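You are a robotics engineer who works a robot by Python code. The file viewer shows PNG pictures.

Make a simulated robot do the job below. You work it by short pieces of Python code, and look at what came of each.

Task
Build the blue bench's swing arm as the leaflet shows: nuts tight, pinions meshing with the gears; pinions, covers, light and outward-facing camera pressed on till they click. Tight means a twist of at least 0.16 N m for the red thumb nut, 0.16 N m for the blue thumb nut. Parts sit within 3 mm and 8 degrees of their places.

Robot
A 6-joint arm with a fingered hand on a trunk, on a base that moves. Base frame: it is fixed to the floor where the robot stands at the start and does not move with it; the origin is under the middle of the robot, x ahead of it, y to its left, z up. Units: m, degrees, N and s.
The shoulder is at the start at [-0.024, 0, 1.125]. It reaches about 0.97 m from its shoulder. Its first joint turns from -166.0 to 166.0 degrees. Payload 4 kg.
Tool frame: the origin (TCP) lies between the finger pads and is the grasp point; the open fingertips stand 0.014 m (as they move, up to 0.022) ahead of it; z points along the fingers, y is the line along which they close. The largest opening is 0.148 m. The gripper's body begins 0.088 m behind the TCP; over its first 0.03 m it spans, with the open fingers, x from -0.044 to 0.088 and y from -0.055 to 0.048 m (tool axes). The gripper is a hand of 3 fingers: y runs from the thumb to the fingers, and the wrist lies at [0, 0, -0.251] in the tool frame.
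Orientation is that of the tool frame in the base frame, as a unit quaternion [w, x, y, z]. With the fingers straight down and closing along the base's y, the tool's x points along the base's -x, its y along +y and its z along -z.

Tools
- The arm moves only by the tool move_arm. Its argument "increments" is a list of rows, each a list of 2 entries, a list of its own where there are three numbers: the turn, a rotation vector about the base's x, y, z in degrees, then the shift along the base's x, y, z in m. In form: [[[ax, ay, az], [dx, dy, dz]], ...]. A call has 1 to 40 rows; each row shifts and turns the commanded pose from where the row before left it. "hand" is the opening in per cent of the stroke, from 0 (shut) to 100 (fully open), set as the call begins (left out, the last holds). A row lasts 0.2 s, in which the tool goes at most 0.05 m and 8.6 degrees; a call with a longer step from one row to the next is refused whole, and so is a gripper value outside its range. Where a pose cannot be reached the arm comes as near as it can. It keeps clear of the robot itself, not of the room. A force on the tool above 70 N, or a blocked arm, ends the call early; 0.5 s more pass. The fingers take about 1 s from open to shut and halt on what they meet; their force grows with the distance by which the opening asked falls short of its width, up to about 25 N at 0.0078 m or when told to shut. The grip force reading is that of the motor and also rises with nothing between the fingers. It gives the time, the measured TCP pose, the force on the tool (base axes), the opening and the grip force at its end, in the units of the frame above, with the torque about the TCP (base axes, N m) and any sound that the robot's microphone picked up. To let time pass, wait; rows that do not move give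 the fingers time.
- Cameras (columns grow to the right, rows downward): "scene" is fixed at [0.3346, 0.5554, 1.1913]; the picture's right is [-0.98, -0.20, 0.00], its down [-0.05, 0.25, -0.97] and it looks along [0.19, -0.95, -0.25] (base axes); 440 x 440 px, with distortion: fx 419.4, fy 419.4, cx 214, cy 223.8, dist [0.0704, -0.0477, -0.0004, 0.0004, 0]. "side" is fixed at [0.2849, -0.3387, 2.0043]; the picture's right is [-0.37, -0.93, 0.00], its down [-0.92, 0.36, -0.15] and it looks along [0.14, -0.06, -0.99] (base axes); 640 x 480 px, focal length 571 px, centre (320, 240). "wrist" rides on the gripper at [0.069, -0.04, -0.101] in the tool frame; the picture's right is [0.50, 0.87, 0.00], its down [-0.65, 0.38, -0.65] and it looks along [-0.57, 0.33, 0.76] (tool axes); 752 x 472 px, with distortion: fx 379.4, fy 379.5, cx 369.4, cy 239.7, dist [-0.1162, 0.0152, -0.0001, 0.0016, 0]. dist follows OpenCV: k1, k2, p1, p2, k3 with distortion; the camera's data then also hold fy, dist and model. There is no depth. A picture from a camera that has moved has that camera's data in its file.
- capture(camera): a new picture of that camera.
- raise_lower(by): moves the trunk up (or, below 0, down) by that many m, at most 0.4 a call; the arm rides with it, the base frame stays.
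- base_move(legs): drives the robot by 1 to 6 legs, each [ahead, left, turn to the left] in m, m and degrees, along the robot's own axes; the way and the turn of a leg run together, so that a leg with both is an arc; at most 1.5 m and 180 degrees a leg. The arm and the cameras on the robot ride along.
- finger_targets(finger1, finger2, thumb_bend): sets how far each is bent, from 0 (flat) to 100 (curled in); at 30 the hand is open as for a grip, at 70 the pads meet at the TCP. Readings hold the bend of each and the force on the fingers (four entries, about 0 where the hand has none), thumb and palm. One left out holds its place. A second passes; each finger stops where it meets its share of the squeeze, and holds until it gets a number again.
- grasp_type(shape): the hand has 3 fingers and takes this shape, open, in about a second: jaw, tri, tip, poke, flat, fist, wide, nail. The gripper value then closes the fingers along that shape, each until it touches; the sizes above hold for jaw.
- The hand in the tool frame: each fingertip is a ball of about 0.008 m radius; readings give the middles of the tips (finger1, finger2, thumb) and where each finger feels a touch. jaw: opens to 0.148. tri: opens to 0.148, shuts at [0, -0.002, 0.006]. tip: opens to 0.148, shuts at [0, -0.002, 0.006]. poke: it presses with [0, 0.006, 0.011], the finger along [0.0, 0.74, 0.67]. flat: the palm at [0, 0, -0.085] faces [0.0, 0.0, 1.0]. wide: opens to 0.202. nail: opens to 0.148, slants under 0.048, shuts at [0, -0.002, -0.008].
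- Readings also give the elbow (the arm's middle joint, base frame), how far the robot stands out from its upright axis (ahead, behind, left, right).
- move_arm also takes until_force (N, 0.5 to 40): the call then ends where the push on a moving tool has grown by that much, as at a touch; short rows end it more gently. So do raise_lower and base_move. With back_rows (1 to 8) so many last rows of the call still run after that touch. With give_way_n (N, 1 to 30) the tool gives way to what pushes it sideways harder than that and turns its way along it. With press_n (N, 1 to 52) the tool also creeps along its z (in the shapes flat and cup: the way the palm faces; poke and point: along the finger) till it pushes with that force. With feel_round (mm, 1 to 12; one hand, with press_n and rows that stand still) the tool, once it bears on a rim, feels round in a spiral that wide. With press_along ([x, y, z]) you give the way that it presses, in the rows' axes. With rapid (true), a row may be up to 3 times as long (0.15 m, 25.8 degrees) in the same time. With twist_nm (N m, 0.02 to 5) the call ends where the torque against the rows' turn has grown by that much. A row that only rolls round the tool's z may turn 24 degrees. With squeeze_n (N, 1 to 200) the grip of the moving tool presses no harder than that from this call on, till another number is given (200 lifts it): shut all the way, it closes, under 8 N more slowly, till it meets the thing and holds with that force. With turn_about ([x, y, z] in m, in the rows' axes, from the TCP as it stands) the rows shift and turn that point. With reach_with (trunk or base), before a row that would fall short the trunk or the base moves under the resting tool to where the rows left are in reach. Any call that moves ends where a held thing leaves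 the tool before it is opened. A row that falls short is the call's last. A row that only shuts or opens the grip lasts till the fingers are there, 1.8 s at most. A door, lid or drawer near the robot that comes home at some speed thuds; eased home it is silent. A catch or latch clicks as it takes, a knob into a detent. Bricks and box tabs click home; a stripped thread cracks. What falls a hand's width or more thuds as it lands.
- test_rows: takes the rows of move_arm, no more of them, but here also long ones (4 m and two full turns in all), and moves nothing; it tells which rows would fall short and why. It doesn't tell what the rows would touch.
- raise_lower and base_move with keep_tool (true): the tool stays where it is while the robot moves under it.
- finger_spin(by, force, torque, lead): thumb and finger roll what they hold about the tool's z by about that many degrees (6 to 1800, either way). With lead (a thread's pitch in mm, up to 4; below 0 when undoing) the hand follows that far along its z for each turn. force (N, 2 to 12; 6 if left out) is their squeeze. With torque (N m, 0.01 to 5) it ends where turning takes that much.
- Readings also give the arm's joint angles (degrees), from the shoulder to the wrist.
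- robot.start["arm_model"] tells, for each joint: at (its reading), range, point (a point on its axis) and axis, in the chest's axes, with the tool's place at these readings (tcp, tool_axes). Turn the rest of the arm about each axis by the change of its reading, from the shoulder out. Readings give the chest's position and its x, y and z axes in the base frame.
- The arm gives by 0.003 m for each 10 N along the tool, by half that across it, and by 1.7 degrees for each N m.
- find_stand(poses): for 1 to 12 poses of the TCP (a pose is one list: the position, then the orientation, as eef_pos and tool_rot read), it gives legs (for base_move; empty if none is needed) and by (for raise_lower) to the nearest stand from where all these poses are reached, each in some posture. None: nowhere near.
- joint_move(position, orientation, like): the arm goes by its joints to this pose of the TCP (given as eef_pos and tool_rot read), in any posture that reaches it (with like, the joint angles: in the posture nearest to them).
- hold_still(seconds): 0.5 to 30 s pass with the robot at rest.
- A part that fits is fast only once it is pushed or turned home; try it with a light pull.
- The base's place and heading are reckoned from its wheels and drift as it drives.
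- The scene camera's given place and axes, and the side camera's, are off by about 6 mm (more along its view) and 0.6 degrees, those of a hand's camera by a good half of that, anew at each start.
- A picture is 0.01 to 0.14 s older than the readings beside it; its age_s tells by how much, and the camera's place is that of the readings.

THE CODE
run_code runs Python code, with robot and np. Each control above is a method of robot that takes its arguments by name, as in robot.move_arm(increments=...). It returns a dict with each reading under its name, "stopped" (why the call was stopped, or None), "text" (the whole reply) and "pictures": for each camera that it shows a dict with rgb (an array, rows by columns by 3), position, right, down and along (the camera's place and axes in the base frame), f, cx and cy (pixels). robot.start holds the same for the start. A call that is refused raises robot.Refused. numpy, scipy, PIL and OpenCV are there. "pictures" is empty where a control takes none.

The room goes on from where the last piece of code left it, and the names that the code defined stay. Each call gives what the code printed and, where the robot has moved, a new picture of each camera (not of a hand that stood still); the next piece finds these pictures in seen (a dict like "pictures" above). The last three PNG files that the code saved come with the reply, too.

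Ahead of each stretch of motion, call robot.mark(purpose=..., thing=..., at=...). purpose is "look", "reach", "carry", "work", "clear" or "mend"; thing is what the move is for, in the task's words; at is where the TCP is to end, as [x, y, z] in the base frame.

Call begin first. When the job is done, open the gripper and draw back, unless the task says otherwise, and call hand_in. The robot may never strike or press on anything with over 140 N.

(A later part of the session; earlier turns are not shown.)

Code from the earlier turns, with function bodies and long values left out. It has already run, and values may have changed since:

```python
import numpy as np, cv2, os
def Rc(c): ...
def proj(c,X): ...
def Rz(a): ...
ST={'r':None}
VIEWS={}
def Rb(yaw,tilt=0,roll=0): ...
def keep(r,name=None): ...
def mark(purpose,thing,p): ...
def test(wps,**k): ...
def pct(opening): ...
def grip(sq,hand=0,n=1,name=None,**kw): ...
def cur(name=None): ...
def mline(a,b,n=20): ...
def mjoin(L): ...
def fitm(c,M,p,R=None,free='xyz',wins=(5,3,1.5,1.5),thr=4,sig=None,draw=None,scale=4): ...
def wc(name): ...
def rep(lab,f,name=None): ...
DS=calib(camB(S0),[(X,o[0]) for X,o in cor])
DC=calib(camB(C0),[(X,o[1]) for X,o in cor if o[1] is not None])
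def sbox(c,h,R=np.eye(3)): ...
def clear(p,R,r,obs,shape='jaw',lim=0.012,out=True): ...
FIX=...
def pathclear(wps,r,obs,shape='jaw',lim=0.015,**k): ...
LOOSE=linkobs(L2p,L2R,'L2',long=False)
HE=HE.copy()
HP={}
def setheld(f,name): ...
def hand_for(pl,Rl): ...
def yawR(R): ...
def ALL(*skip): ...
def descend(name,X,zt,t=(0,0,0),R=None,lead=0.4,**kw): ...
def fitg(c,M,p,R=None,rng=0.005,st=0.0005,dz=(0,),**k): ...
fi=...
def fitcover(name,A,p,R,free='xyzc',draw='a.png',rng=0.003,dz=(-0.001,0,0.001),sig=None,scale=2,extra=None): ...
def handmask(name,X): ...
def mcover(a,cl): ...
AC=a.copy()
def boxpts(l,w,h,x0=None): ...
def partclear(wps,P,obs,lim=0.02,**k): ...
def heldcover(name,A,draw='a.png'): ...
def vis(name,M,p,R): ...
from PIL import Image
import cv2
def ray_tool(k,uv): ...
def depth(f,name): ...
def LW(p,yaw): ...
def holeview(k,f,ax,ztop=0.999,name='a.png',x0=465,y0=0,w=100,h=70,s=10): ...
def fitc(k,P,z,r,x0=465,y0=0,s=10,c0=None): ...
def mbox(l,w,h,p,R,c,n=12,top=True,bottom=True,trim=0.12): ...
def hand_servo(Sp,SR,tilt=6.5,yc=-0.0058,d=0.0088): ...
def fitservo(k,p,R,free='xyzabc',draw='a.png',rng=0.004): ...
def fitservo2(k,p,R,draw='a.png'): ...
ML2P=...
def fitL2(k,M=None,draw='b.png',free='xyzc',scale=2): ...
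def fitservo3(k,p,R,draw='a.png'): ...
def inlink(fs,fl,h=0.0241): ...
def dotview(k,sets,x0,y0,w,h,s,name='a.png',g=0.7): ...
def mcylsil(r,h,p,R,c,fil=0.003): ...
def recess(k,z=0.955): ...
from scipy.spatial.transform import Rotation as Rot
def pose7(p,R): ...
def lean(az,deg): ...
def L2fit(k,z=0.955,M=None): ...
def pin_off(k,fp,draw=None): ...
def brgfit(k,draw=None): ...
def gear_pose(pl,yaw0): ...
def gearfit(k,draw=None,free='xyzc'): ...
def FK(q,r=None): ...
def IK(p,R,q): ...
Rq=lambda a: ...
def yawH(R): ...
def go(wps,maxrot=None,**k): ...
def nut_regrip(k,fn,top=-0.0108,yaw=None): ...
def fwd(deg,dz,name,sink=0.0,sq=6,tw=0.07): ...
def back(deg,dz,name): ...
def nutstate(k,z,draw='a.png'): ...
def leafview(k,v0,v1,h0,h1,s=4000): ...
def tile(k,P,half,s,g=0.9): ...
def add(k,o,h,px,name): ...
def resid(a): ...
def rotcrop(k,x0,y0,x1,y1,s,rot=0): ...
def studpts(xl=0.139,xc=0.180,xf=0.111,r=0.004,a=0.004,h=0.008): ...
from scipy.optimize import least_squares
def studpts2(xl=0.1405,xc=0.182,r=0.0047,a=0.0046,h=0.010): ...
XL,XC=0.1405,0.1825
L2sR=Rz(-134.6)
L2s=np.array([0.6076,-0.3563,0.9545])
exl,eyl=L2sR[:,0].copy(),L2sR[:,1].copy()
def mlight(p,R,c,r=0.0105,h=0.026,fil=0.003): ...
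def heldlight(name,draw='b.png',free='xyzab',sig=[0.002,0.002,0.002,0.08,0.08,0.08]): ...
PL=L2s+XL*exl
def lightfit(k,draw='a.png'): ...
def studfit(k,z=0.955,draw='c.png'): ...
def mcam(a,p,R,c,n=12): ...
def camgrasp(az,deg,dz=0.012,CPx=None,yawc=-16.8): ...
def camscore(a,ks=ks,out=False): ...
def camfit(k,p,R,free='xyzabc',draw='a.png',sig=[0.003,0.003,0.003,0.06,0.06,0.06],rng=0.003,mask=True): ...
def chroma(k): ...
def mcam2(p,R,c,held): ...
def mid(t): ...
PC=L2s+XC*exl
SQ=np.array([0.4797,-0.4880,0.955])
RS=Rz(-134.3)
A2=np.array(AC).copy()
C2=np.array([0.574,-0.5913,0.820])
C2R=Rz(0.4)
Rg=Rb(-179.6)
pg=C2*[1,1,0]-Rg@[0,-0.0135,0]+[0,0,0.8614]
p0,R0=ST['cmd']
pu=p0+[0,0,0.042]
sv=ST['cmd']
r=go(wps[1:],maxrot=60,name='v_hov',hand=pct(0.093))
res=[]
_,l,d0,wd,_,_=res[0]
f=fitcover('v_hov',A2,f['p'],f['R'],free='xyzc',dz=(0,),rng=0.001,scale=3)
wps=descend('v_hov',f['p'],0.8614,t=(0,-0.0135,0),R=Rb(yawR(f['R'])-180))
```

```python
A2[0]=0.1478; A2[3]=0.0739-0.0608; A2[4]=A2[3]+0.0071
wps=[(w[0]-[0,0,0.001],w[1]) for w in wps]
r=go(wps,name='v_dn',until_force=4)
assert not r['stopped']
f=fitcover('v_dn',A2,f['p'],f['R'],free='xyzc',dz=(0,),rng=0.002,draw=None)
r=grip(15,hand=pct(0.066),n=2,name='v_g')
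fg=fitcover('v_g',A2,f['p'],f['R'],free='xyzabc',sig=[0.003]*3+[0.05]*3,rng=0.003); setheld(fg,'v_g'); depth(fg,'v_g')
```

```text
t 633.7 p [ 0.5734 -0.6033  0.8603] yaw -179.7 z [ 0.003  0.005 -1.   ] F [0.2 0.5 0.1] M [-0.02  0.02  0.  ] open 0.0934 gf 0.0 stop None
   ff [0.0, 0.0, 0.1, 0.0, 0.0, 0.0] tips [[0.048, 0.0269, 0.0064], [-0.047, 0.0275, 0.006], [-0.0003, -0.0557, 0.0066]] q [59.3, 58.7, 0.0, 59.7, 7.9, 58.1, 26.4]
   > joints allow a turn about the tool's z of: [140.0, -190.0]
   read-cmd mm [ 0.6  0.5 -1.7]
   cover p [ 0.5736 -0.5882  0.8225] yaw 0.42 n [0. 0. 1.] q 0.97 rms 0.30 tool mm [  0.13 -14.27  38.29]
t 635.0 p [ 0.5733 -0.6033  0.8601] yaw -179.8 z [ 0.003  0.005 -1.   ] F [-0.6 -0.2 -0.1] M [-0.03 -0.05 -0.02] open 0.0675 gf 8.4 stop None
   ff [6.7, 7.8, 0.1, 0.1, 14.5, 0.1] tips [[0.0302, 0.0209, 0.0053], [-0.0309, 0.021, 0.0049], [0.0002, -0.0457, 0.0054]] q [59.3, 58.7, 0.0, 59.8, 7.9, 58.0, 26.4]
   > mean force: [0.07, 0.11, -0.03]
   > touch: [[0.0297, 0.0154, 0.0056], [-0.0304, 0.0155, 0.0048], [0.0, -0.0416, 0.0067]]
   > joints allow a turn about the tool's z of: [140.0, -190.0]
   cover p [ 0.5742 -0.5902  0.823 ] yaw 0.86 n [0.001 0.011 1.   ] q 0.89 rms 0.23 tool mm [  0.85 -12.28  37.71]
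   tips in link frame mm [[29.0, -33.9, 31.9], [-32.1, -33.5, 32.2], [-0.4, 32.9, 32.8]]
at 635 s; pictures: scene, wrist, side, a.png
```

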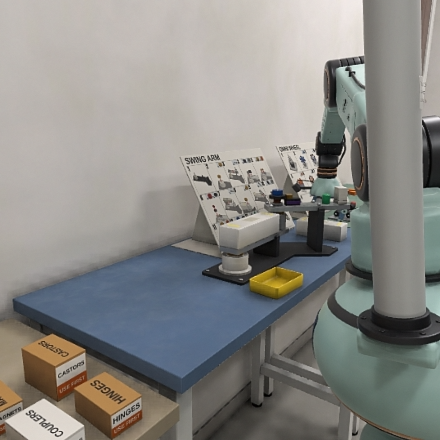

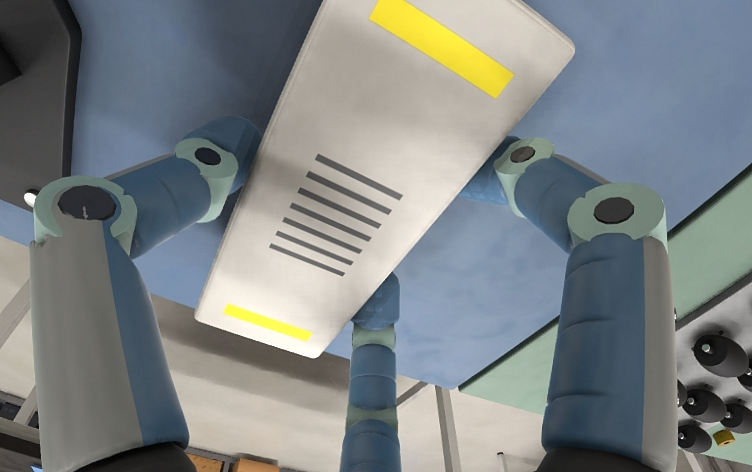

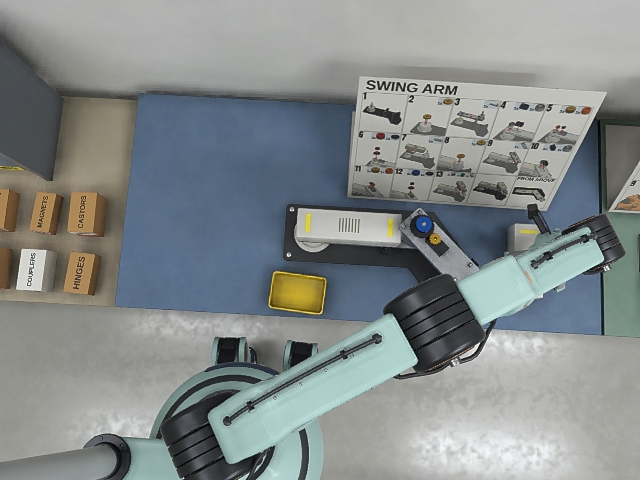

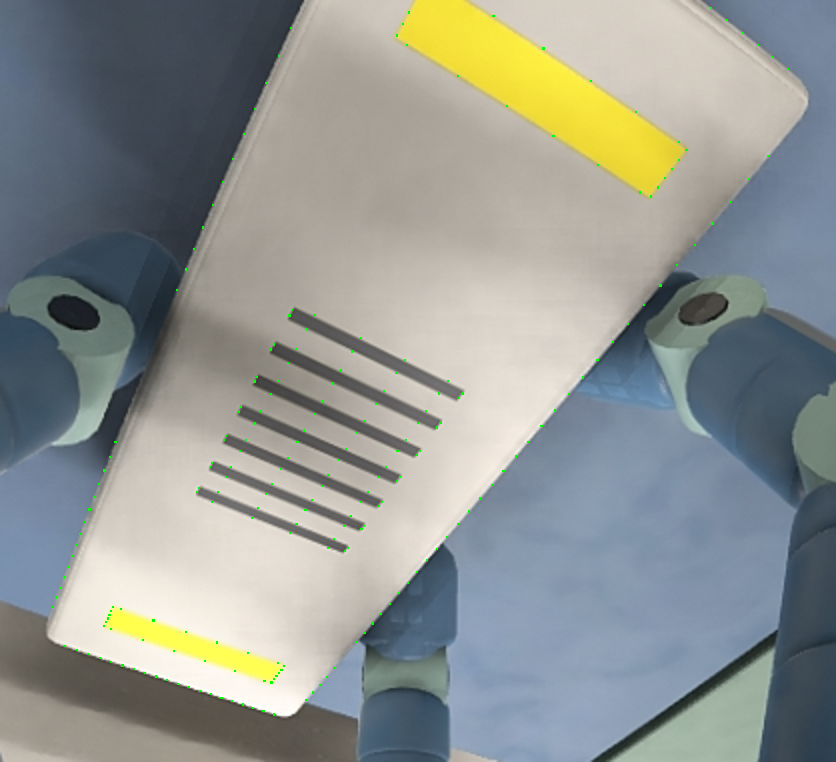

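```python
XM=0.0442
PM=L2s+XM*exl
mark('carry','short cover',PM+[0,0,0.04])
pc,Rcm=ST['cmd']
wps=[(pc+[0,0,0.025],Rcm)]; test(wps)
r=go(wps,name='v_l')
fl_=heldcover('v_l',A2); depth(fl_,'v_l'); print(HP['t'],HP['R'].round(3))
```

```text
3 every row is in reach
fingertips at the last pose, as now bent (base frame): [[0.284, -0.82, 0.881], [0.229, -0.794, 0.881], [0.285, -0.746, 0.88]]
t 636.1 p [ 0.5736 -0.6014  0.8851] yaw -179.8 z [ 0.003  0.003 -1.   ] F [ 0.2  0.2 -0.8] M [ 0.    0.02 -0.04] open 0.0685 gf 8.3 stop None
   ff [5.8, 6.6, 0.1, 0.1, 12.5, 0.0] tips [[0.0299, 0.019, 0.0063], [-0.0307, 0.0198, 0.006], [0.0003, -0.0478, 0.0063]] q [59.5, 56.6, 0.0, 59.8, 7.7, 60.1, 26.6]
   > touch: [[0.0306, 0.0127, 0.0064], [-0.0307, 0.0144, 0.0058], [0.0, -0.0416, 0.0063]]
   > joints allow a turn about the tool's z of: [140.0, -200.0]
   read-cmd mm [ 0.8  2.4 -1.9]
   cover p [ 0.5745 -0.5901  0.8454] yaw 1.16 n [0.003 0.015 1.   ] q 0.85 rms 0.21 tool mm [  0.91 -13.61  38.28]
   tips in link frame mm [[28.4, -33.5, 31.6], [-32.2, -33.5, 31.6], [-0.3, 33.7, 32.5]]
[ 0.0009 -0.0136  0.0383] [[ 1.    -0.014  0.004]
 [-0.014 -1.    -0.017]
 [ 0.004  0.017 -1.   ]]
at 636 s; pictures: scene, wrist, side, a.png
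```

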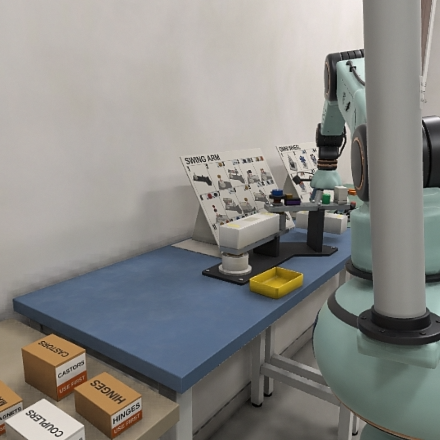

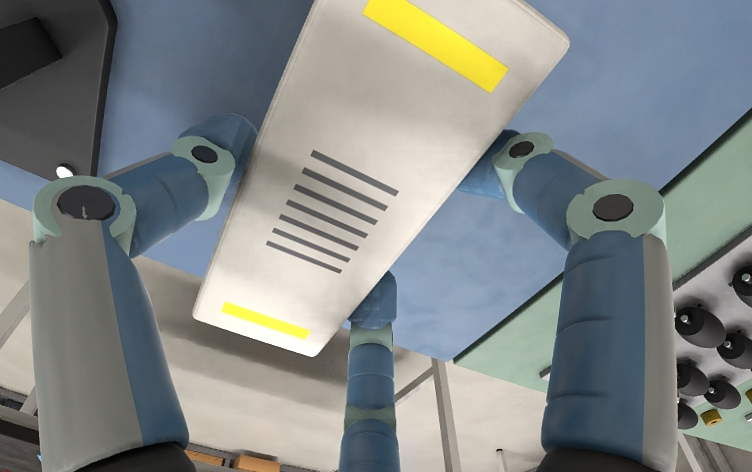

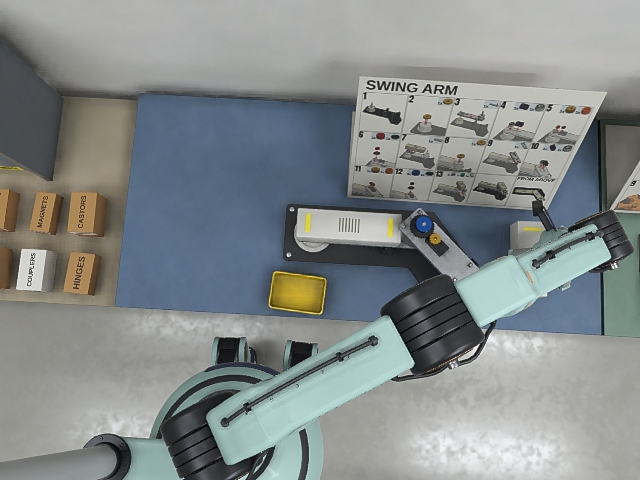

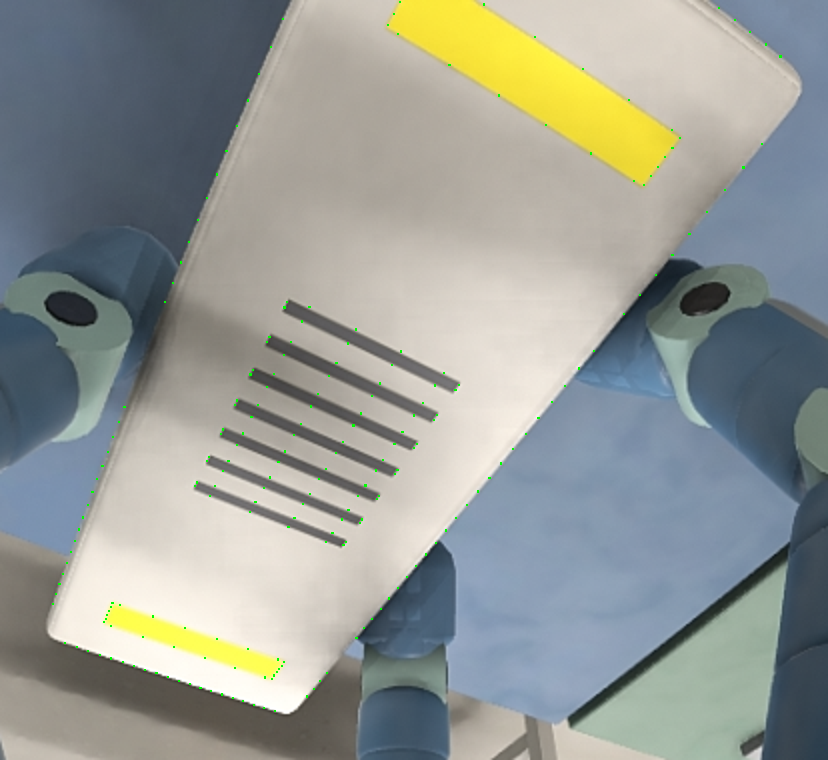

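```python
g=fitcover('v_dn',A2,np.array([0.5736,-0.5882,0.8225]),Rz(0.42),free='xyzabc',sig=[0.003]*3+[0.05]*3,rng=0.001,draw=None)
g=fitcover('v_hov',A2,np.array([0.5739,-0.5894,0.822]),Rz(0.42),free='xyzabc',sig=[0.003]*3+[0.05]*3,rng=0.001,draw=None)
def sq(x,y,a=0.0038,t=0.0015,h=0.008): return [(x+s*a,y+q*a,0) for s in(1,-1) for q in(1,-1)]+[(x+s*t,y+q*t,h) for s in(1,-1) for q in(1,-1)]
ims=[]
for k in ['u_h','u_up']:
    c=wc(k); p=PL*[1,1,0]+[0,0,0.9815]; fl0=fitg(c,mcylsil(0.0106,0.026,p,np.eye(3),c),p,rng=0.004,free='xy',thr=3); rep('light '+k,fl0)
    O=fl0['p']-[0,0,0.026]-RS@[XL,0,0]
    for y in (0.0203,-0.0203):
        P=np.array(sq(0.111,y))@RS.T+O; q=np.array(proj(c,P.mean(0))).ravel()[:2].astype(int); q=np.maximum(q,20)
        ims.append(dotview(k,[(P,(255,0,0))],q[0]-20,q[1]-20,40,40,9,name=None,g=1.2))
k='m_up'; c=wc(k); fm=L2fit(k)
for x in (-0.0225,0.111):
  for y in (0.0203,-0.0203):
    P=np.array(sq(x,y))@fm['R'].T+fm['p']; q=np.array(proj(c,P.mean(0))).ravel()[:2].astype(int)
    ims.append(dotview(k,[(P,(255,0,0))],q[0]-20,q[1]-20,40,40,9,name=None,g=1.2))
Image.fromarray(np.vstack([np.hstack(ims[:4]),np.hstack(ims[4:])])).save('a.png')
RC2=Rz(-134.4+180)
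ph,Rh=hand_for(PM+[0,0,0.0025+0.054],RC2); print(ph,yawH(Rh),Rh[:,2])
p0,R0=ST['cmd']
wps=[(p0+[0.003,0,0.13],Rz(4)@R0),(np.array([0.578,-0.56,1.062]),Rz(16)@R0),(ph+[0,-0.03,0.012],Rh),(ph,Rh)]
test(wps); pathclear(wps,0.046,ALL('cover2'),'jaw',0.03)
Pcv=boxpts(0.148,0.056,0.05)-[0,0,0.0025]; partclear(wps,Pcv,ALL('cover2'),0.03)
ps,Rs=hand_for(PM+[0,0,0.0025],RC2); clear(ps,Rs,0.055,ALL('cover2'),'jaw',0.03)
```

```text
cover p [ 0.5735 -0.5883  0.8224] yaw 0.39 n [0.002 0.003 1.   ] q 0.87 rms 0.19 tool mm [  0.08 -14.15  38.36]
   cover p [ 0.5737 -0.5896  0.8216] yaw 0.42 n [0.002 0.001 1.   ] q 0.86 rms 0.19 tool mm [ -1.26 -14.36  74.19]
   light u_h p [ 0.5087 -0.4583  0.9815] yaw 0.00 n [0. 0. 1.] q 0.76 rms 0.27
   light u_up p [ 0.5103 -0.4578  0.9815] yaw 0.00 n [0. 0. 1.] q 0.72 rms 0.29
[ 0.5858 -0.3986  1.049 ] -135.2126968017368 [-0.0087  0.0148 -0.9999]
12 every row is in reach
fingertips at the last pose, as now bent (base frame): [[0.4, -0.615, 1.041], [0.342, -0.637, 1.041], [0.349, -0.563, 1.043]]
   part nut2 5.7 [ 0.586 -0.399  1.049]
   part L1thr 10.8 [ 0.586 -0.399  1.049]
   part camS 21.2 [ 0.582 -0.487  1.061]
   part pin2 24.0 [ 0.586 -0.399  1.049]
   part sshaft2 25.5 [ 0.586 -0.399  1.049]
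   part bench 25.7 [ 0.573 -0.604  0.887]
   part gear2 26.0 [ 0.586 -0.399  1.049]
   part L1sh 28.8 [ 0.586 -0.399  1.049]
   part lightS 29.6 [ 0.586 -0.399  1.049]
   clr gear2:f1tip 12.3 nut2:f1tip 20.2 L2studs:f2tip 24.4 pin2:thtip 25.5 sp2:f1tip 27.0 servo2:thtip 27.7 L2plate:f2tip 28.1 brg2:f1tip 29.8 L1sh:f1tip 29.9
at 636 s; pictures: scene, wrist, side, a.png
```

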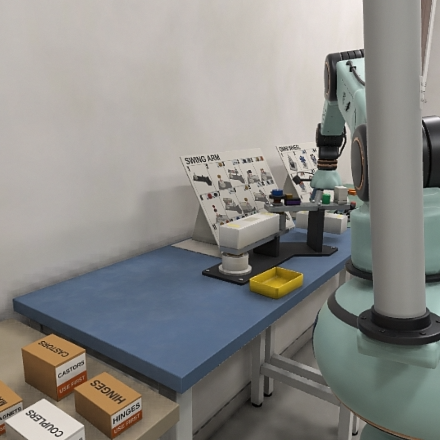

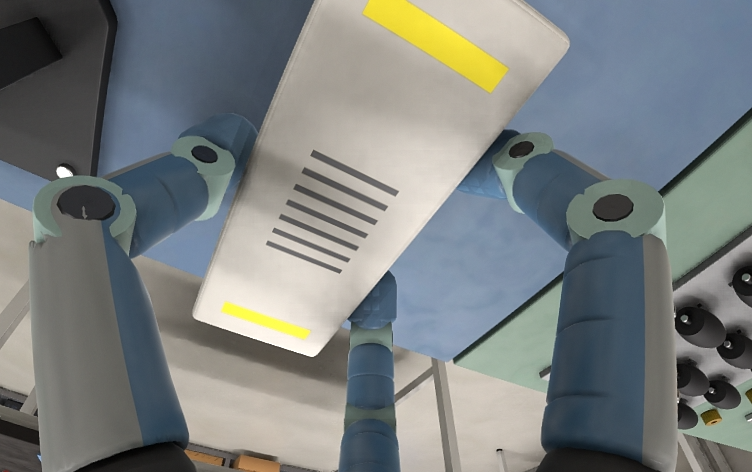

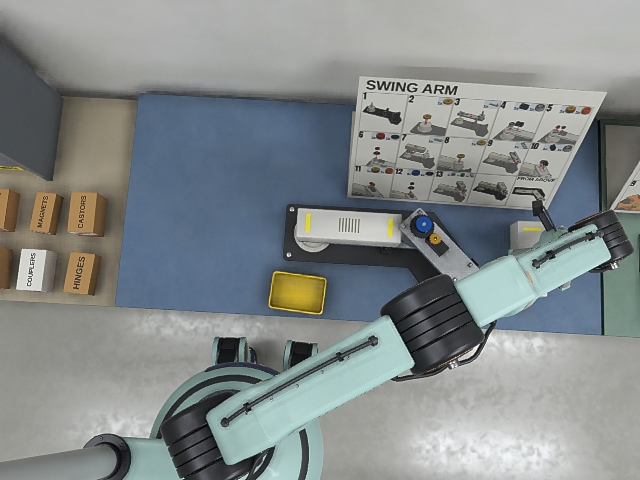

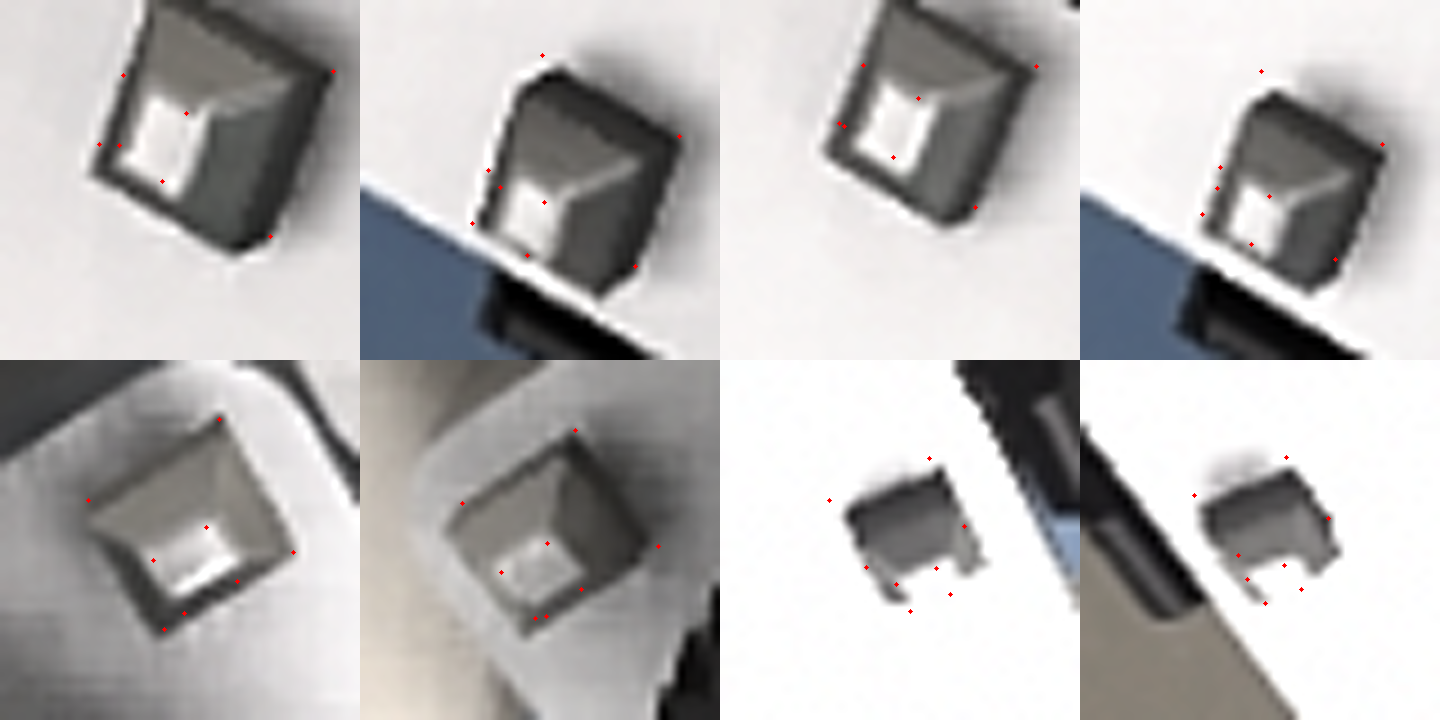

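```python
XM=0.0445; PM=L2s+XM*exl
ph,Rh=hand_for(PM+[0,0,0.0025+0.055],RC2)
wps=wps[:2]+[(ph+[0,-0.03,0.012],Rh),(ph,Rh)]
r=go(wps,maxrot=55,name='v_h')
fh=heldcover('v_h',A2); depth(fh,'v_h')
c=wc('v_h')
def ringpts(p,r,z,n=24): return np.array([(p[0]+r*np.cos(a),p[1]+r*np.sin(a),z) for a in np.linspace(0,2*np.pi,n,endpoint=False)])
Lk=ML2P[0]@L2sR.T+L2s
Cm=np.array([(s*0.013,t*0.016,z) for s in(1,-1) for t in(1,-1) for z in (0,0.0445)])@RS.T+PC+[0,0,0.0005]
dotview('v_h',[(Lk,(0,255,0)),(ringpts(PL,0.0106,0.955),(255,0,0)),(Cm,(255,0,255))],0,0,752,472,2,name='b.png',g=1.0)
```

```text
t 639.0 p [ 0.5874 -0.3984  1.0487] yaw -135.8 z [-0.015  0.014 -1.   ] F [-0.   0.5 -0.8] M [-0.   -0.01 -0.02] open 0.0687 gf 8.3 stop None
   ff [5.3, 6.1, 0.0, 0.1, 11.5, 0.0] tips [[0.0323, 0.0187, 0.0045], [-0.0307, 0.0198, 0.006], [0.0003, -0.0478, 0.0063]] q [47.9, 20.4, 0.0, 95.6, 6.4, 60.3, -5.2]
   > touch: [[0.0309, 0.0145, 0.0062], [-0.0307, 0.0146, 0.0065], [0.0002, -0.0422, 0.006]]
   > joints allow a turn about the tool's z of: [170.0, -160.0]
   read-cmd mm [ 1.8  0.5 -1.3]
   cover p [ 0.5782 -0.3865  1.0108] yaw 45.14 n [0.008 0.    1.   ] q 0.83 rms 0.17 tool mm [  1.03 -13.52  38.31]
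   tips in link frame mm [[30.7, -33.2, 33.4], [-32.3, -33.4, 31.6], [-0.4, 33.7, 32.6]]
at 639 s; pictures: scene, wrist, side, a.png, b.png
```

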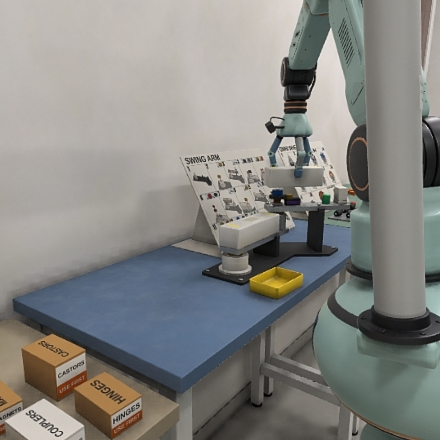

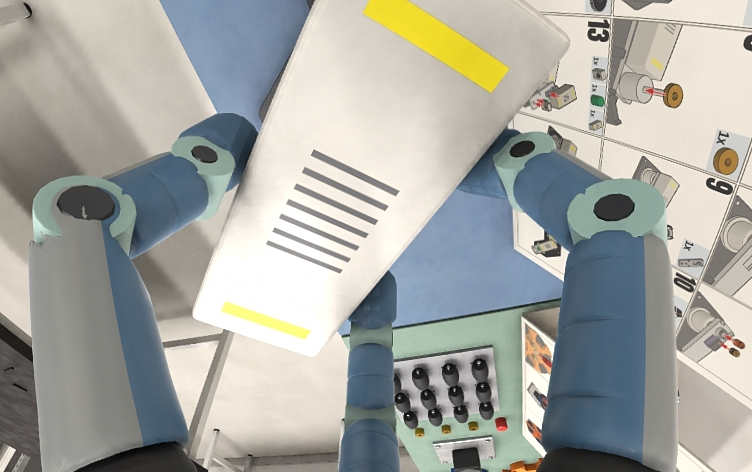

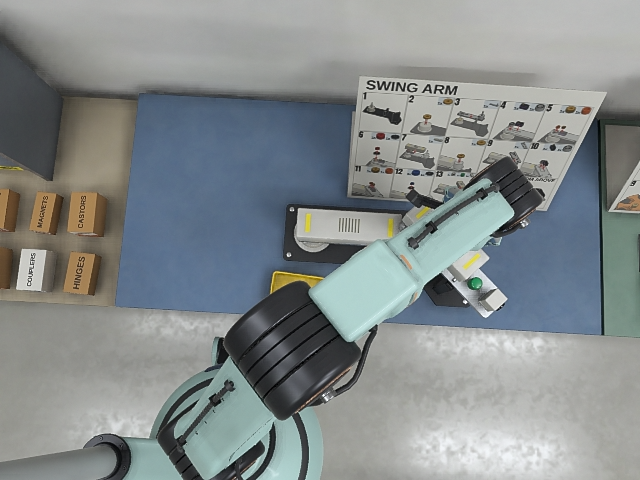

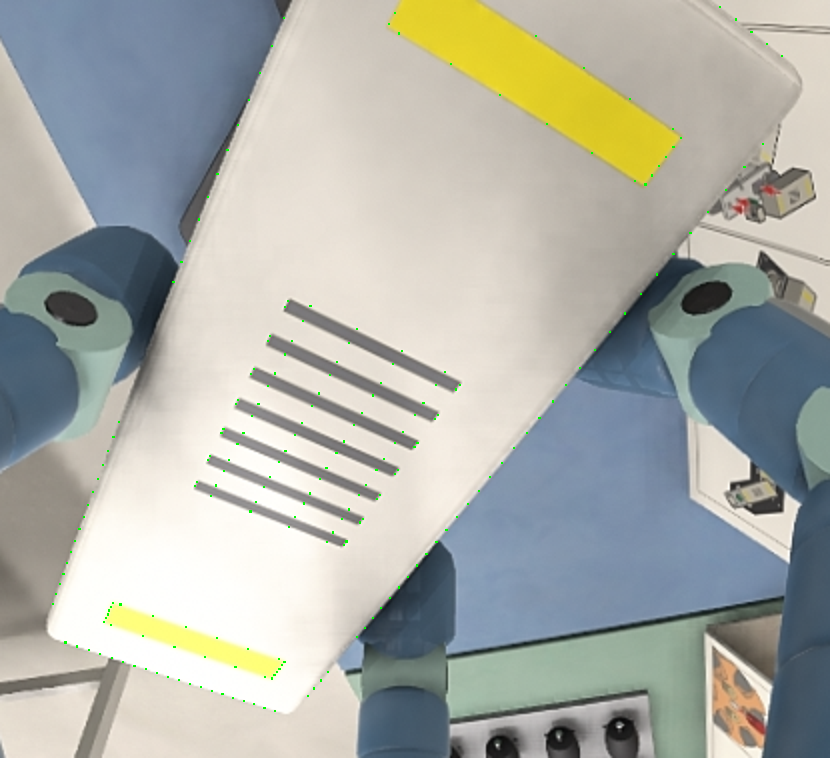

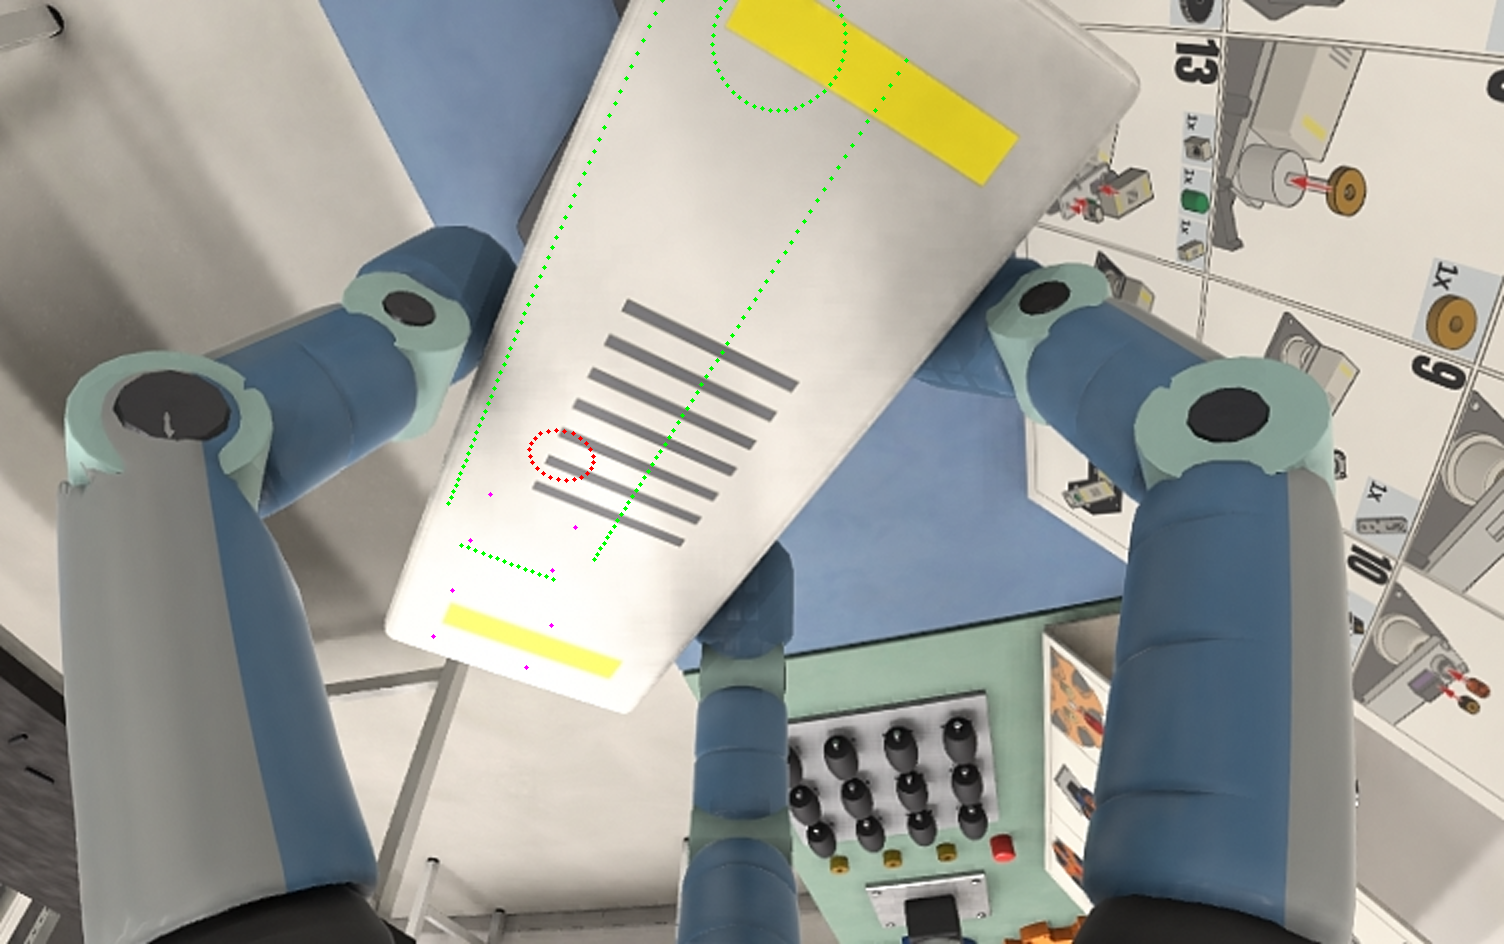

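```python
for k in ['l2_s','l2_up','s2_h','s2_up','v_h']:
    p,R=cur(k); print(k,p.round(4),round(yawH(R),1),R[:,2].round(3))
def rays(c,uv):
    K=np.array([[c['f'],0,c['cx']],[0,c.get('fy',c['f']),c['cy']],[0,0,1.]])
    n=cv2.undistortPoints(np.array(uv,np.float64).reshape(-1,1,2),K,np.array(c['dist'],float)).reshape(-1,2)
    d=np.column_stack([n,np.ones(len(n))])@Rc(c).T
    return d/np.linalg.norm(d,axis=1)[:,None]
def gray(k): 
    g=cv2.cvtColor(wc(k)['rgb'],cv2.COLOR_RGB2GRAY); return cv2.createCLAHE(2.0,(6,6)).apply(g)
sift=cv2.SIFT_create(contrastThreshold=0.02)
def match(k1,k2):
    a=cv2.resize(gray(k1),None,fx=2,fy=2,interpolation=cv2.INTER_CUBIC); b=cv2.resize(gray(k2),None,fx=2,fy=2,interpolation=cv2.INTER_CUBIC)
    ka,da=sift.detectAndCompute(a,None); kb,db=sift.detectAndCompute(b,None)
    m=[x for x,y in cv2.BFMatcher().knnMatch(da,db,k=2) if x.distance<0.7*y.distance]
    A=np.array([ka[x.queryIdx].pt for x in m]); B=np.array([kb[x.trainIdx].pt for x in m])
    return (A+0.5)/2-0.5,(B+0.5)/2-0.5
def triang(k1,k2,A,B):
    c1,c2=wc(k1),wc(k2); d1,d2=rays(c1,A),rays(c2,B); o1,o2=np.array(c1['position']),np.array(c2['position']); X=[];E=[]
    for a,b in zip(d1,d2):
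        t=np.linalg.lstsq(np.column_stack([a,-b]),o2-o1,rcond=None)[0]; x1=o1+t[0]*a; x2=o2+t[1]*b; X.append((x1+x2)/2); E.append(np.linalg.norm(x1-x2))
    return np.array(X),np.array(E)
A,B=match('l2_s','l2_up'); X,E=triang('l2_s','l2_up',A,B)
ok=(E<0.003)&(X[:,0]>0.68)&(X[:,0]<0.86)&(X[:,1]>-0.68)&(X[:,2]>0.82)&(np.linalg.norm(A-B,axis=1)>3)
print(len(A),ok.sum())
Xo=X[ok]; 
for it in range(3):
    m_=Xo.mean(0); nrm=np.linalg.svd(Xo-m_)[2][2]; d=(Xo-m_)@nrm; Xo=Xo[abs(d)<max(2.0*d.std(),0.001)]
print(m_,nrm,d.std(),len(Xo)); LP=(m_,nrm)
for k in ['l2_up','s2_up']:
    A,B=match(k,'v_h'); print(k,len(A))
```

```text
l2_s [ 0.5547 -0.4041  0.9625] -133.0 [-0.082  0.078 -0.994]
l2_up [ 0.5587 -0.4037  1.0339] -130.7 [ 0.052 -0.002 -0.999]
s2_h [ 0.5802 -0.3916  0.9836] -134.4 [ 0.002 -0.006 -1.   ]
s2_up [ 0.5846 -0.3916  1.0312] -130.7 [-0.001 -0.008 -1.   ]
v_h [ 0.5876 -0.3975  1.0488] -135.7 [-0.017  0.015 -1.   ]
135 14
[ 0.7116 -0.4455  0.8537] [-0.8753 -0.0091  0.4834] 0.0017504076535850848 11
l2_up 403
s2_up 686
at 639 s; pictures: none, as the robot has not moved
```

```python
def world_pts(k,uv):
    c=wc(k); d=rays(c,uv); o=np.array(c['position']); out=np.full((len(d),3),np.nan); typ=np.zeros(len(d),int)
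    m_,nrm=LP
    t=((m_-o)@nrm)/(d@nrm); X=o+t[:,None]*d
    lf=(t>0)&(X[:,2]>0.825)&(X[:,2]<1.08)&(X[:,1]>-0.63)&(X[:,1]<-0.23); out[lf]=X[lf]; typ[lf]=1
    t=(0.825-o[2])/d[:,2]; X=o+t[:,None]*d
    tb=~lf&(t>0)&(X[:,0]>0.43)&(X[:,0]<0.68)&(X[:,1]<-0.66)&(X[:,1]>-1.3); out[tb]=X[tb]; typ[tb]=2
    tf=(0-o[2])/d[:,2]; Xf=o+tf[:,None]*d
    fl=~lf&~tb&(tf>0)&(X[:,0]<0.42); out[fl]=Xf[fl]; typ[fl]=3
    return out,typ
def register(ref,k,verbose=True):
    A,B=match(ref,k); X,typ=world_pts(ref,A); ok=typ>0
    ok&=~handmask(ref,np.nan_to_num(X,nan=0.5))&(np.linalg.norm(A-B,axis=1)>2)
    X,B,typ=X[ok],B[ok],typ[ok]; c=wc(k); o=np.array(c['position']); Rk=Rc(c); dB=rays(c,B)@Rk; nB=dB[:,:2]/dB[:,2:]
    def res(x,prior=True):
        Xc=(X-(o+x[:3]))@(Rot.from_rotvec(x[3:]).as_matrix()@Rk); e=((Xc[:,:2]/Xc[:,2:]-nB)*379*np.where(typ==1,1,0.5)[:,None]).ravel()
        return np.concatenate([e,x[:3]/0.003,x[3:]/0.005]) if prior else e
    s=least_squares(res,np.zeros(6),loss='cauchy',f_scale=0.4,x_scale=[0.001]*3+[0.003]*3)
    e=np.linalg.norm(res(s.x,False).reshape(-1,2),axis=1)
    Q=Rot.from_rotvec(s.x[3:]).as_matrix()
    if verbose: print(ref,'->',k,'dt mm',(s.x[:3]*1000).round(1),'rot deg',np.degrees(s.x[3:]).round(2),'inliers',[(int(((e<0.8)&(typ==t)).sum()),int((typ==t).sum())) for t in(1,2,3)],'med',np.median(e).round(2))
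    return (lambda P: Q@(np.array(P)-o)+o+s.x[:3]),Q
def coverinlink(k,fh,refs=('l2_up','s2_up','s2_h')):
    out=[]
    for ref in refs:
        T,Q=register(ref,k); fr=fitL2(ref,free='xyc',draw=None) if False else L2fit(ref)
        Rl=Rz(-0.7)@fr['R']      # the link turned 0.7 degrees when the nut was tightened
        b=Rl.T@(T(fh['p'])-fr['p']); yw=yawR(Rl.T@Q@fh['R']@Rz(180)); n=Rl.T@Q@fh['R'][:,2]
        print('    link',fr['p'].round(4),round(yawR(fr['R']),2),'cover in link mm',(b*1000).round(1),'yaw',round(yw,2),'n',n.round(3)); out.append(np.r_[b,yw])
    return np.array(out)
o_=coverinlink('v_h',fh)
print('by readings',(L2sR.T@(fh['p']-L2s)*1000).round(1))
```

```text
l2_up -> v_h dt mm [-0.1 -0.5  0. ] rot deg [-0.04 -0.16  0.03] inliers [(82, 113), (30, 56), (0, 4)] med 0.45
    link [ 0.6075 -0.3575  0.955 ] -133.91 cover in link mm [41.5  0.1 55.8] yaw -0.22 n [-0.004  0.003  1.   ]
s2_up -> v_h dt mm [ 0.2 -0.4 -0.3] rot deg [-0.12  0.   -0.04] inliers [(256, 371), (39, 58), (3, 6)] med 0.41
    link [ 0.608  -0.3576  0.955 ] -133.84 cover in link mm [41.8 -0.3 55.6] yaw -0.36 n [-0.007  0.004  1.   ]
s2_h -> v_h dt mm [0.1 0.2 0. ] rot deg [-0.21 -0.11 -0.12] inliers [(136, 230), (3, 25), (2, 12)] med 0.7
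    link [ 0.6076 -0.3573  0.955 ] -133.74 cover in link mm [41.5 -0.2 56. ] yaw -0.54 n [-0.007  0.002  1.   ]
by readings [42.2  0.3 56.3]
at 639 s; pictures: none, as the robot has not moved
```

```python
pc,Rcm=ST['cmd']; pr,Rr=cur('v_h')
def corr(o,name,f,zt,gain=1.0):
    m=o.mean(0); d=L2sR@np.array([XM-m[0],-m[1],zt-m[2]]); Q=Rz(-m[3]*gain)
    pc,Rcm=ST['cmd']; pr,Rr=cur(name)
    return pc+d+(Q@(pr-f['p'])-(pr-f['p'])),Q@Rcm
p1,R1=corr(o_,'v_h',fh,0.0025+0.013)
Q=Rot.from_rotvec(np.cross(fh['R'][:,2],[0,0,1.])*0.7).as_matrix(); p1=p1+(Q@(pr-fh['p'])-(pr-fh['p'])); R1=Q@R1
wps=[(p1+[0,0,0.034],R1),(p1,R1)]; print(pc,p1); test(wps)
r=go(wps,name='v_i',until_force=3)
fi=heldcover('v_i',A2); o_=coverinlink('v_i',fi); print('by readings',(L2sR.T@(fi['p']-L2s)*1000).round(1))
```

```text
[ 0.5856 -0.3988  1.05  ] [ 0.5836 -0.4009  1.0098]
3 every row is in reach
fingertips at the last pose, as now bent (base frame): [[0.397, -0.616, 1.003], [0.339, -0.638, 1.002], [0.345, -0.565, 1.003]]
t 641.0 p [ 0.5845 -0.3997  1.0085] yaw -135.4 z [-0.006  0.013 -1.   ] F [ 0.2 -0.5 -0.6] M [-0.    0.03 -0.03] open 0.0687 gf 8.4 stop None
   ff [5.6, 6.4, 0.0, 0.0, 12.0, 0.0] tips [[0.031, 0.0194, 0.0059], [-0.0324, 0.0199, 0.006], [0.0003, -0.0478, 0.0063]] q [47.9, 23.1, 0.0, 98.7, 7.2, 54.1, -6.6]
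   > touch: [[0.0315, 0.0147, 0.0065], [-0.0311, 0.0142, 0.0059], [-0.0007, -0.0418, 0.0068]]
   > joints allow a turn about the tool's z of: [180.0, -160.0]
   read-cmd mm [ 1.   1.2 -1.3]
Traceback (most recent call last):
  File "code350", line 10, in <module>
    fi=heldcover('v_i',A2); o_=coverinlink('v_i',fi); print('by readings',(L2sR.T@(fi['p']-L2s)*1000).round(1))
  File "code165", line 4, in heldcover
    p,R=cur(name); f=fitcover(name,A,p+R@HP['t'],R@HP['R'],free='xyzabc',sig=[0.003]*3+[0.05]*3,rng=0.002,draw=draw); setheld(f,name); return f
                     ~~~~~~~~^^^^^^^^^^^^^^^^^^^^^^^^^^^^^^^^^^^^^^^^^^^^^^^^^^^^^^^^^^^^^^^^^^^^^^^^^^^^^^^^^^^^^^^
  File "code159", line 8, in fitcover
    c=wc(name); M=mcover(A,R.T@(c['position']-p))
TypeError: corr() missing 3 required positional arguments: 'name', 'f', and 'zt'
at 641 s; pictures: scene, wrist, side
```

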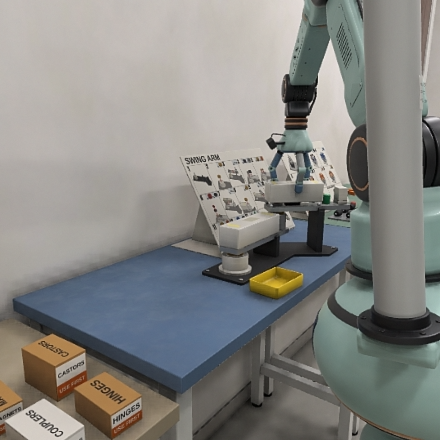

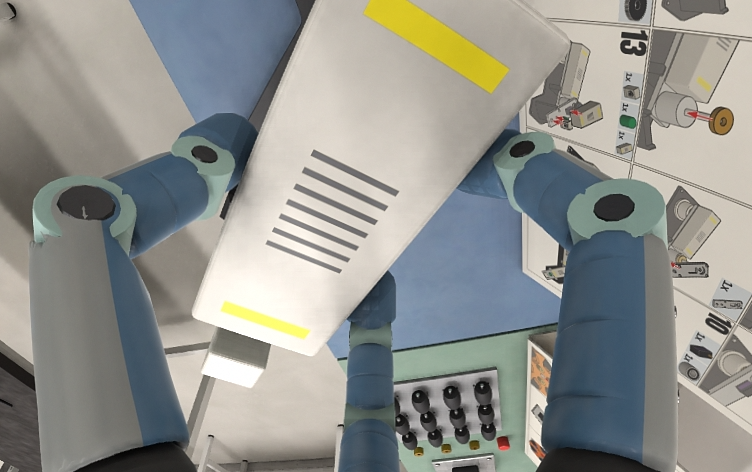

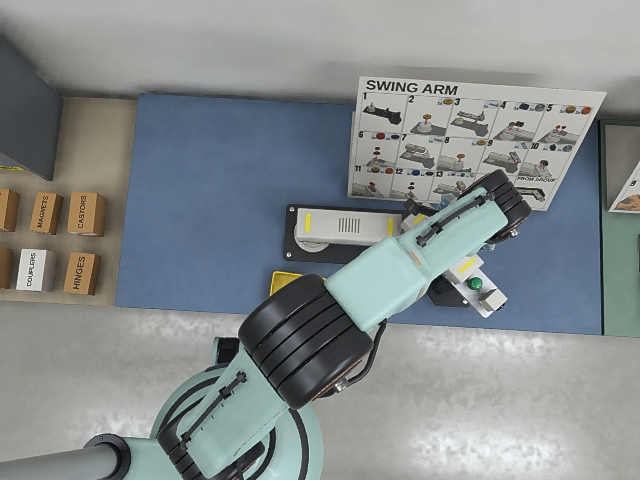

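```python
import dis,linecache,types
cover_corr=corr
dis.dis(wc)
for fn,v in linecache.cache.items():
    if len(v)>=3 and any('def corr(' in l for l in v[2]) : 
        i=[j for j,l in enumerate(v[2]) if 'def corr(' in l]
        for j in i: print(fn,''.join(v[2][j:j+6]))
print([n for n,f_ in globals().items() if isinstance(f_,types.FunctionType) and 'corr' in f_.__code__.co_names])
print('HE',HE,'DS',DS,'DC',DC)
raw=VIEWS['v_h']['wrist']; print(raw.keys(),c.keys(), (raw['rgb']==c['rgb']).all())
for k_ in raw:
    if k_!='rgb': print(k_,raw[k_],c[k_])
```

```text
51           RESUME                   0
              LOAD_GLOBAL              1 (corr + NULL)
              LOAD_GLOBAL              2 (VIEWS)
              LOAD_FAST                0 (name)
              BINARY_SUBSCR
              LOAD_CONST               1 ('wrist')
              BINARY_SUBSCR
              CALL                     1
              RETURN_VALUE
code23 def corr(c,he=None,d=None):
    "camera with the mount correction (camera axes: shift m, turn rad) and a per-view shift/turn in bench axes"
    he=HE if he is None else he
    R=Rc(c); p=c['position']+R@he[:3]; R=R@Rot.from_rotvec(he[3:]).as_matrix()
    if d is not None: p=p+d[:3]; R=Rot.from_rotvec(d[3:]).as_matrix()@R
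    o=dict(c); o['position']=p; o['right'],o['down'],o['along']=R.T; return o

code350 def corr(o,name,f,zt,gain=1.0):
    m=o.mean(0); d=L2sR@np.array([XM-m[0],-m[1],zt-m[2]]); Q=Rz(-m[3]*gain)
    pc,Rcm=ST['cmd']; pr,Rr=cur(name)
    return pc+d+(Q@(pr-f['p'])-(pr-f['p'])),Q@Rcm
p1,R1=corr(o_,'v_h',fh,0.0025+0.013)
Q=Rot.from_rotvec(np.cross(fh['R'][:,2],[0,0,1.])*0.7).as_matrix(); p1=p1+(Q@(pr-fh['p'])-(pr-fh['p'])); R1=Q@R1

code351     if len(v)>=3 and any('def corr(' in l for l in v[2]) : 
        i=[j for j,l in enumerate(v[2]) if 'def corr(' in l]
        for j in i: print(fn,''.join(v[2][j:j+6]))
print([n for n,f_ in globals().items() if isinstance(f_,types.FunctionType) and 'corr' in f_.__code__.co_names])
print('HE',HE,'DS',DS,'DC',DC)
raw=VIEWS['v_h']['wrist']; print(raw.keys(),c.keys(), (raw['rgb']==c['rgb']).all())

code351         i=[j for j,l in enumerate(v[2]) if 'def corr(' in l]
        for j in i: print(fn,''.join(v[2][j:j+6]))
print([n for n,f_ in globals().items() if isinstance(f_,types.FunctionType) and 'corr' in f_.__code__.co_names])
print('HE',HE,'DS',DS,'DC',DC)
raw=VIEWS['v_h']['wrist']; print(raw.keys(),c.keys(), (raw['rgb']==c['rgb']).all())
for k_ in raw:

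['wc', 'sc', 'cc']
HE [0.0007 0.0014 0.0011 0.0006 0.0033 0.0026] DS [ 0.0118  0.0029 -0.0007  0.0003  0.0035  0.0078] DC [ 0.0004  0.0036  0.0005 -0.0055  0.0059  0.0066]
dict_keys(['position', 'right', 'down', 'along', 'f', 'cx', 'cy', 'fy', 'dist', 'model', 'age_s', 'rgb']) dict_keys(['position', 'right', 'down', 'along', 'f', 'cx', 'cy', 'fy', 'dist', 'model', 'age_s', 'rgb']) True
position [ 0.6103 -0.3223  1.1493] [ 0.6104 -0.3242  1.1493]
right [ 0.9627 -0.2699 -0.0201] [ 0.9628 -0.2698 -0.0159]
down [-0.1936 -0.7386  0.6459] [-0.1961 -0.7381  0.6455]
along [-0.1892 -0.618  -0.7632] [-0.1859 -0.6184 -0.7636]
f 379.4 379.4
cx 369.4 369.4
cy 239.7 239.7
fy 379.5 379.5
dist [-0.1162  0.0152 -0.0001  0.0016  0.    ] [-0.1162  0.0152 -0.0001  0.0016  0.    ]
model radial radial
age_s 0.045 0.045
at 641 s; pictures: none, as the robot has not moved
```

```python
def corr(c,he=None,d=None):
    "camera with the mount correction (camera axes: shift m, turn rad) and a per-view shift/turn in bench axes"
    he=HE if he is None else he
    R=Rc(c); p=c['position']+R@he[:3]; R=R@Rot.from_rotvec(he[3:]).as_matrix()
    if d is not None: p=p+d[:3]; R=Rot.from_rotvec(d[3:]).as_matrix()@R
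    o=dict(c); o['position']=p; o['right'],o['down'],o['along']=R.T; return o
print(np.abs(wc('v_h')['position']-c['position']).max(),np.abs(wc('v_h')['along']-c['along']).max())
fi=heldcover('v_i',A2,draw=None); o_=coverinlink('v_i',fi); print('by readings',(L2sR.T@(fi['p']-L2s)*1000).round(1))
# the seated camera part as a direct reference
c=wc('v_i'); p=PC+[0,0,0.045]
M=mjoin([mline((0.0125,-0.013,-0.0005),(0.0125,0.013,-0.0005),12),mline((-0.010,0.0155,-0.0005),(0.010,0.0155,-0.0005),8),mline((-0.010,-0.0155,-0.0005),(0.010,-0.0155,-0.0005),8),mline((-0.0125,-0.013,-0.0005),(-0.0125,0.013,-0.0005),12),mline((-0.0125,0.0155,-0.003),(-0.0125,0.0155,-0.018),8),mline((-0.0125,-0.0155,-0.003),(-0.0125,-0.0155,-0.018),8)])
fc=fitg(c,M,p,L2sR,rng=0.004,free='xy',thr=3,draw='a.png',scale=10); rep('camera part',fc); print('camera part in link',(L2sR.T@(fc['p']-L2s)*1000).round(1))
```

```text
0.0 0.0
   cover p [ 0.576  -0.3883  0.9696] yaw 45.30 n [-0.001  0.001  1.   ] q 0.85 rms 0.19 tool mm [  1.02 -13.65  38.32]
l2_up -> v_i dt mm [ 1.1 -1.5  0.3] rot deg [ 0.03 -0.    0.03] inliers [(86, 122), (27, 50), (0, 10)] med 0.51
    link [ 0.6075 -0.3575  0.955 ] -133.91 cover in link mm [44.3  1.  14.8] yaw -0.06 n [ 0.    -0.001  1.   ]
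s2_up -> v_i dt mm [ 0.6 -1.5  0.1] rot deg [-0.03  0.04 -0.02] inliers [(174, 279), (33, 48), (1, 6)] med 0.45
    link [ 0.608  -0.3576  0.955 ] -133.84 cover in link mm [45.1  0.1 14.7] yaw -0.18 n [-0.001 -0.001  1.   ]
s2_h -> v_i dt mm [ 0.6 -1.1  0.6] rot deg [-0.07 -0.04 -0.09] inliers [(292, 417), (19, 48), (2, 21)] med 0.48
    link [ 0.6076 -0.3573  0.955 ] -133.74 cover in link mm [44.7  0.4 15.2] yaw -0.36 n [-0.001 -0.003  1.   ]
by readings [45.  -0.1 15.1]
   camera part p [ 0.4812 -0.4874  0.9995] yaw -134.60 n [0. 0. 1.] q 0.89 rms 0.27
camera part in link [182.1   2.   45. ]
at 641 s; pictures: a.png
```

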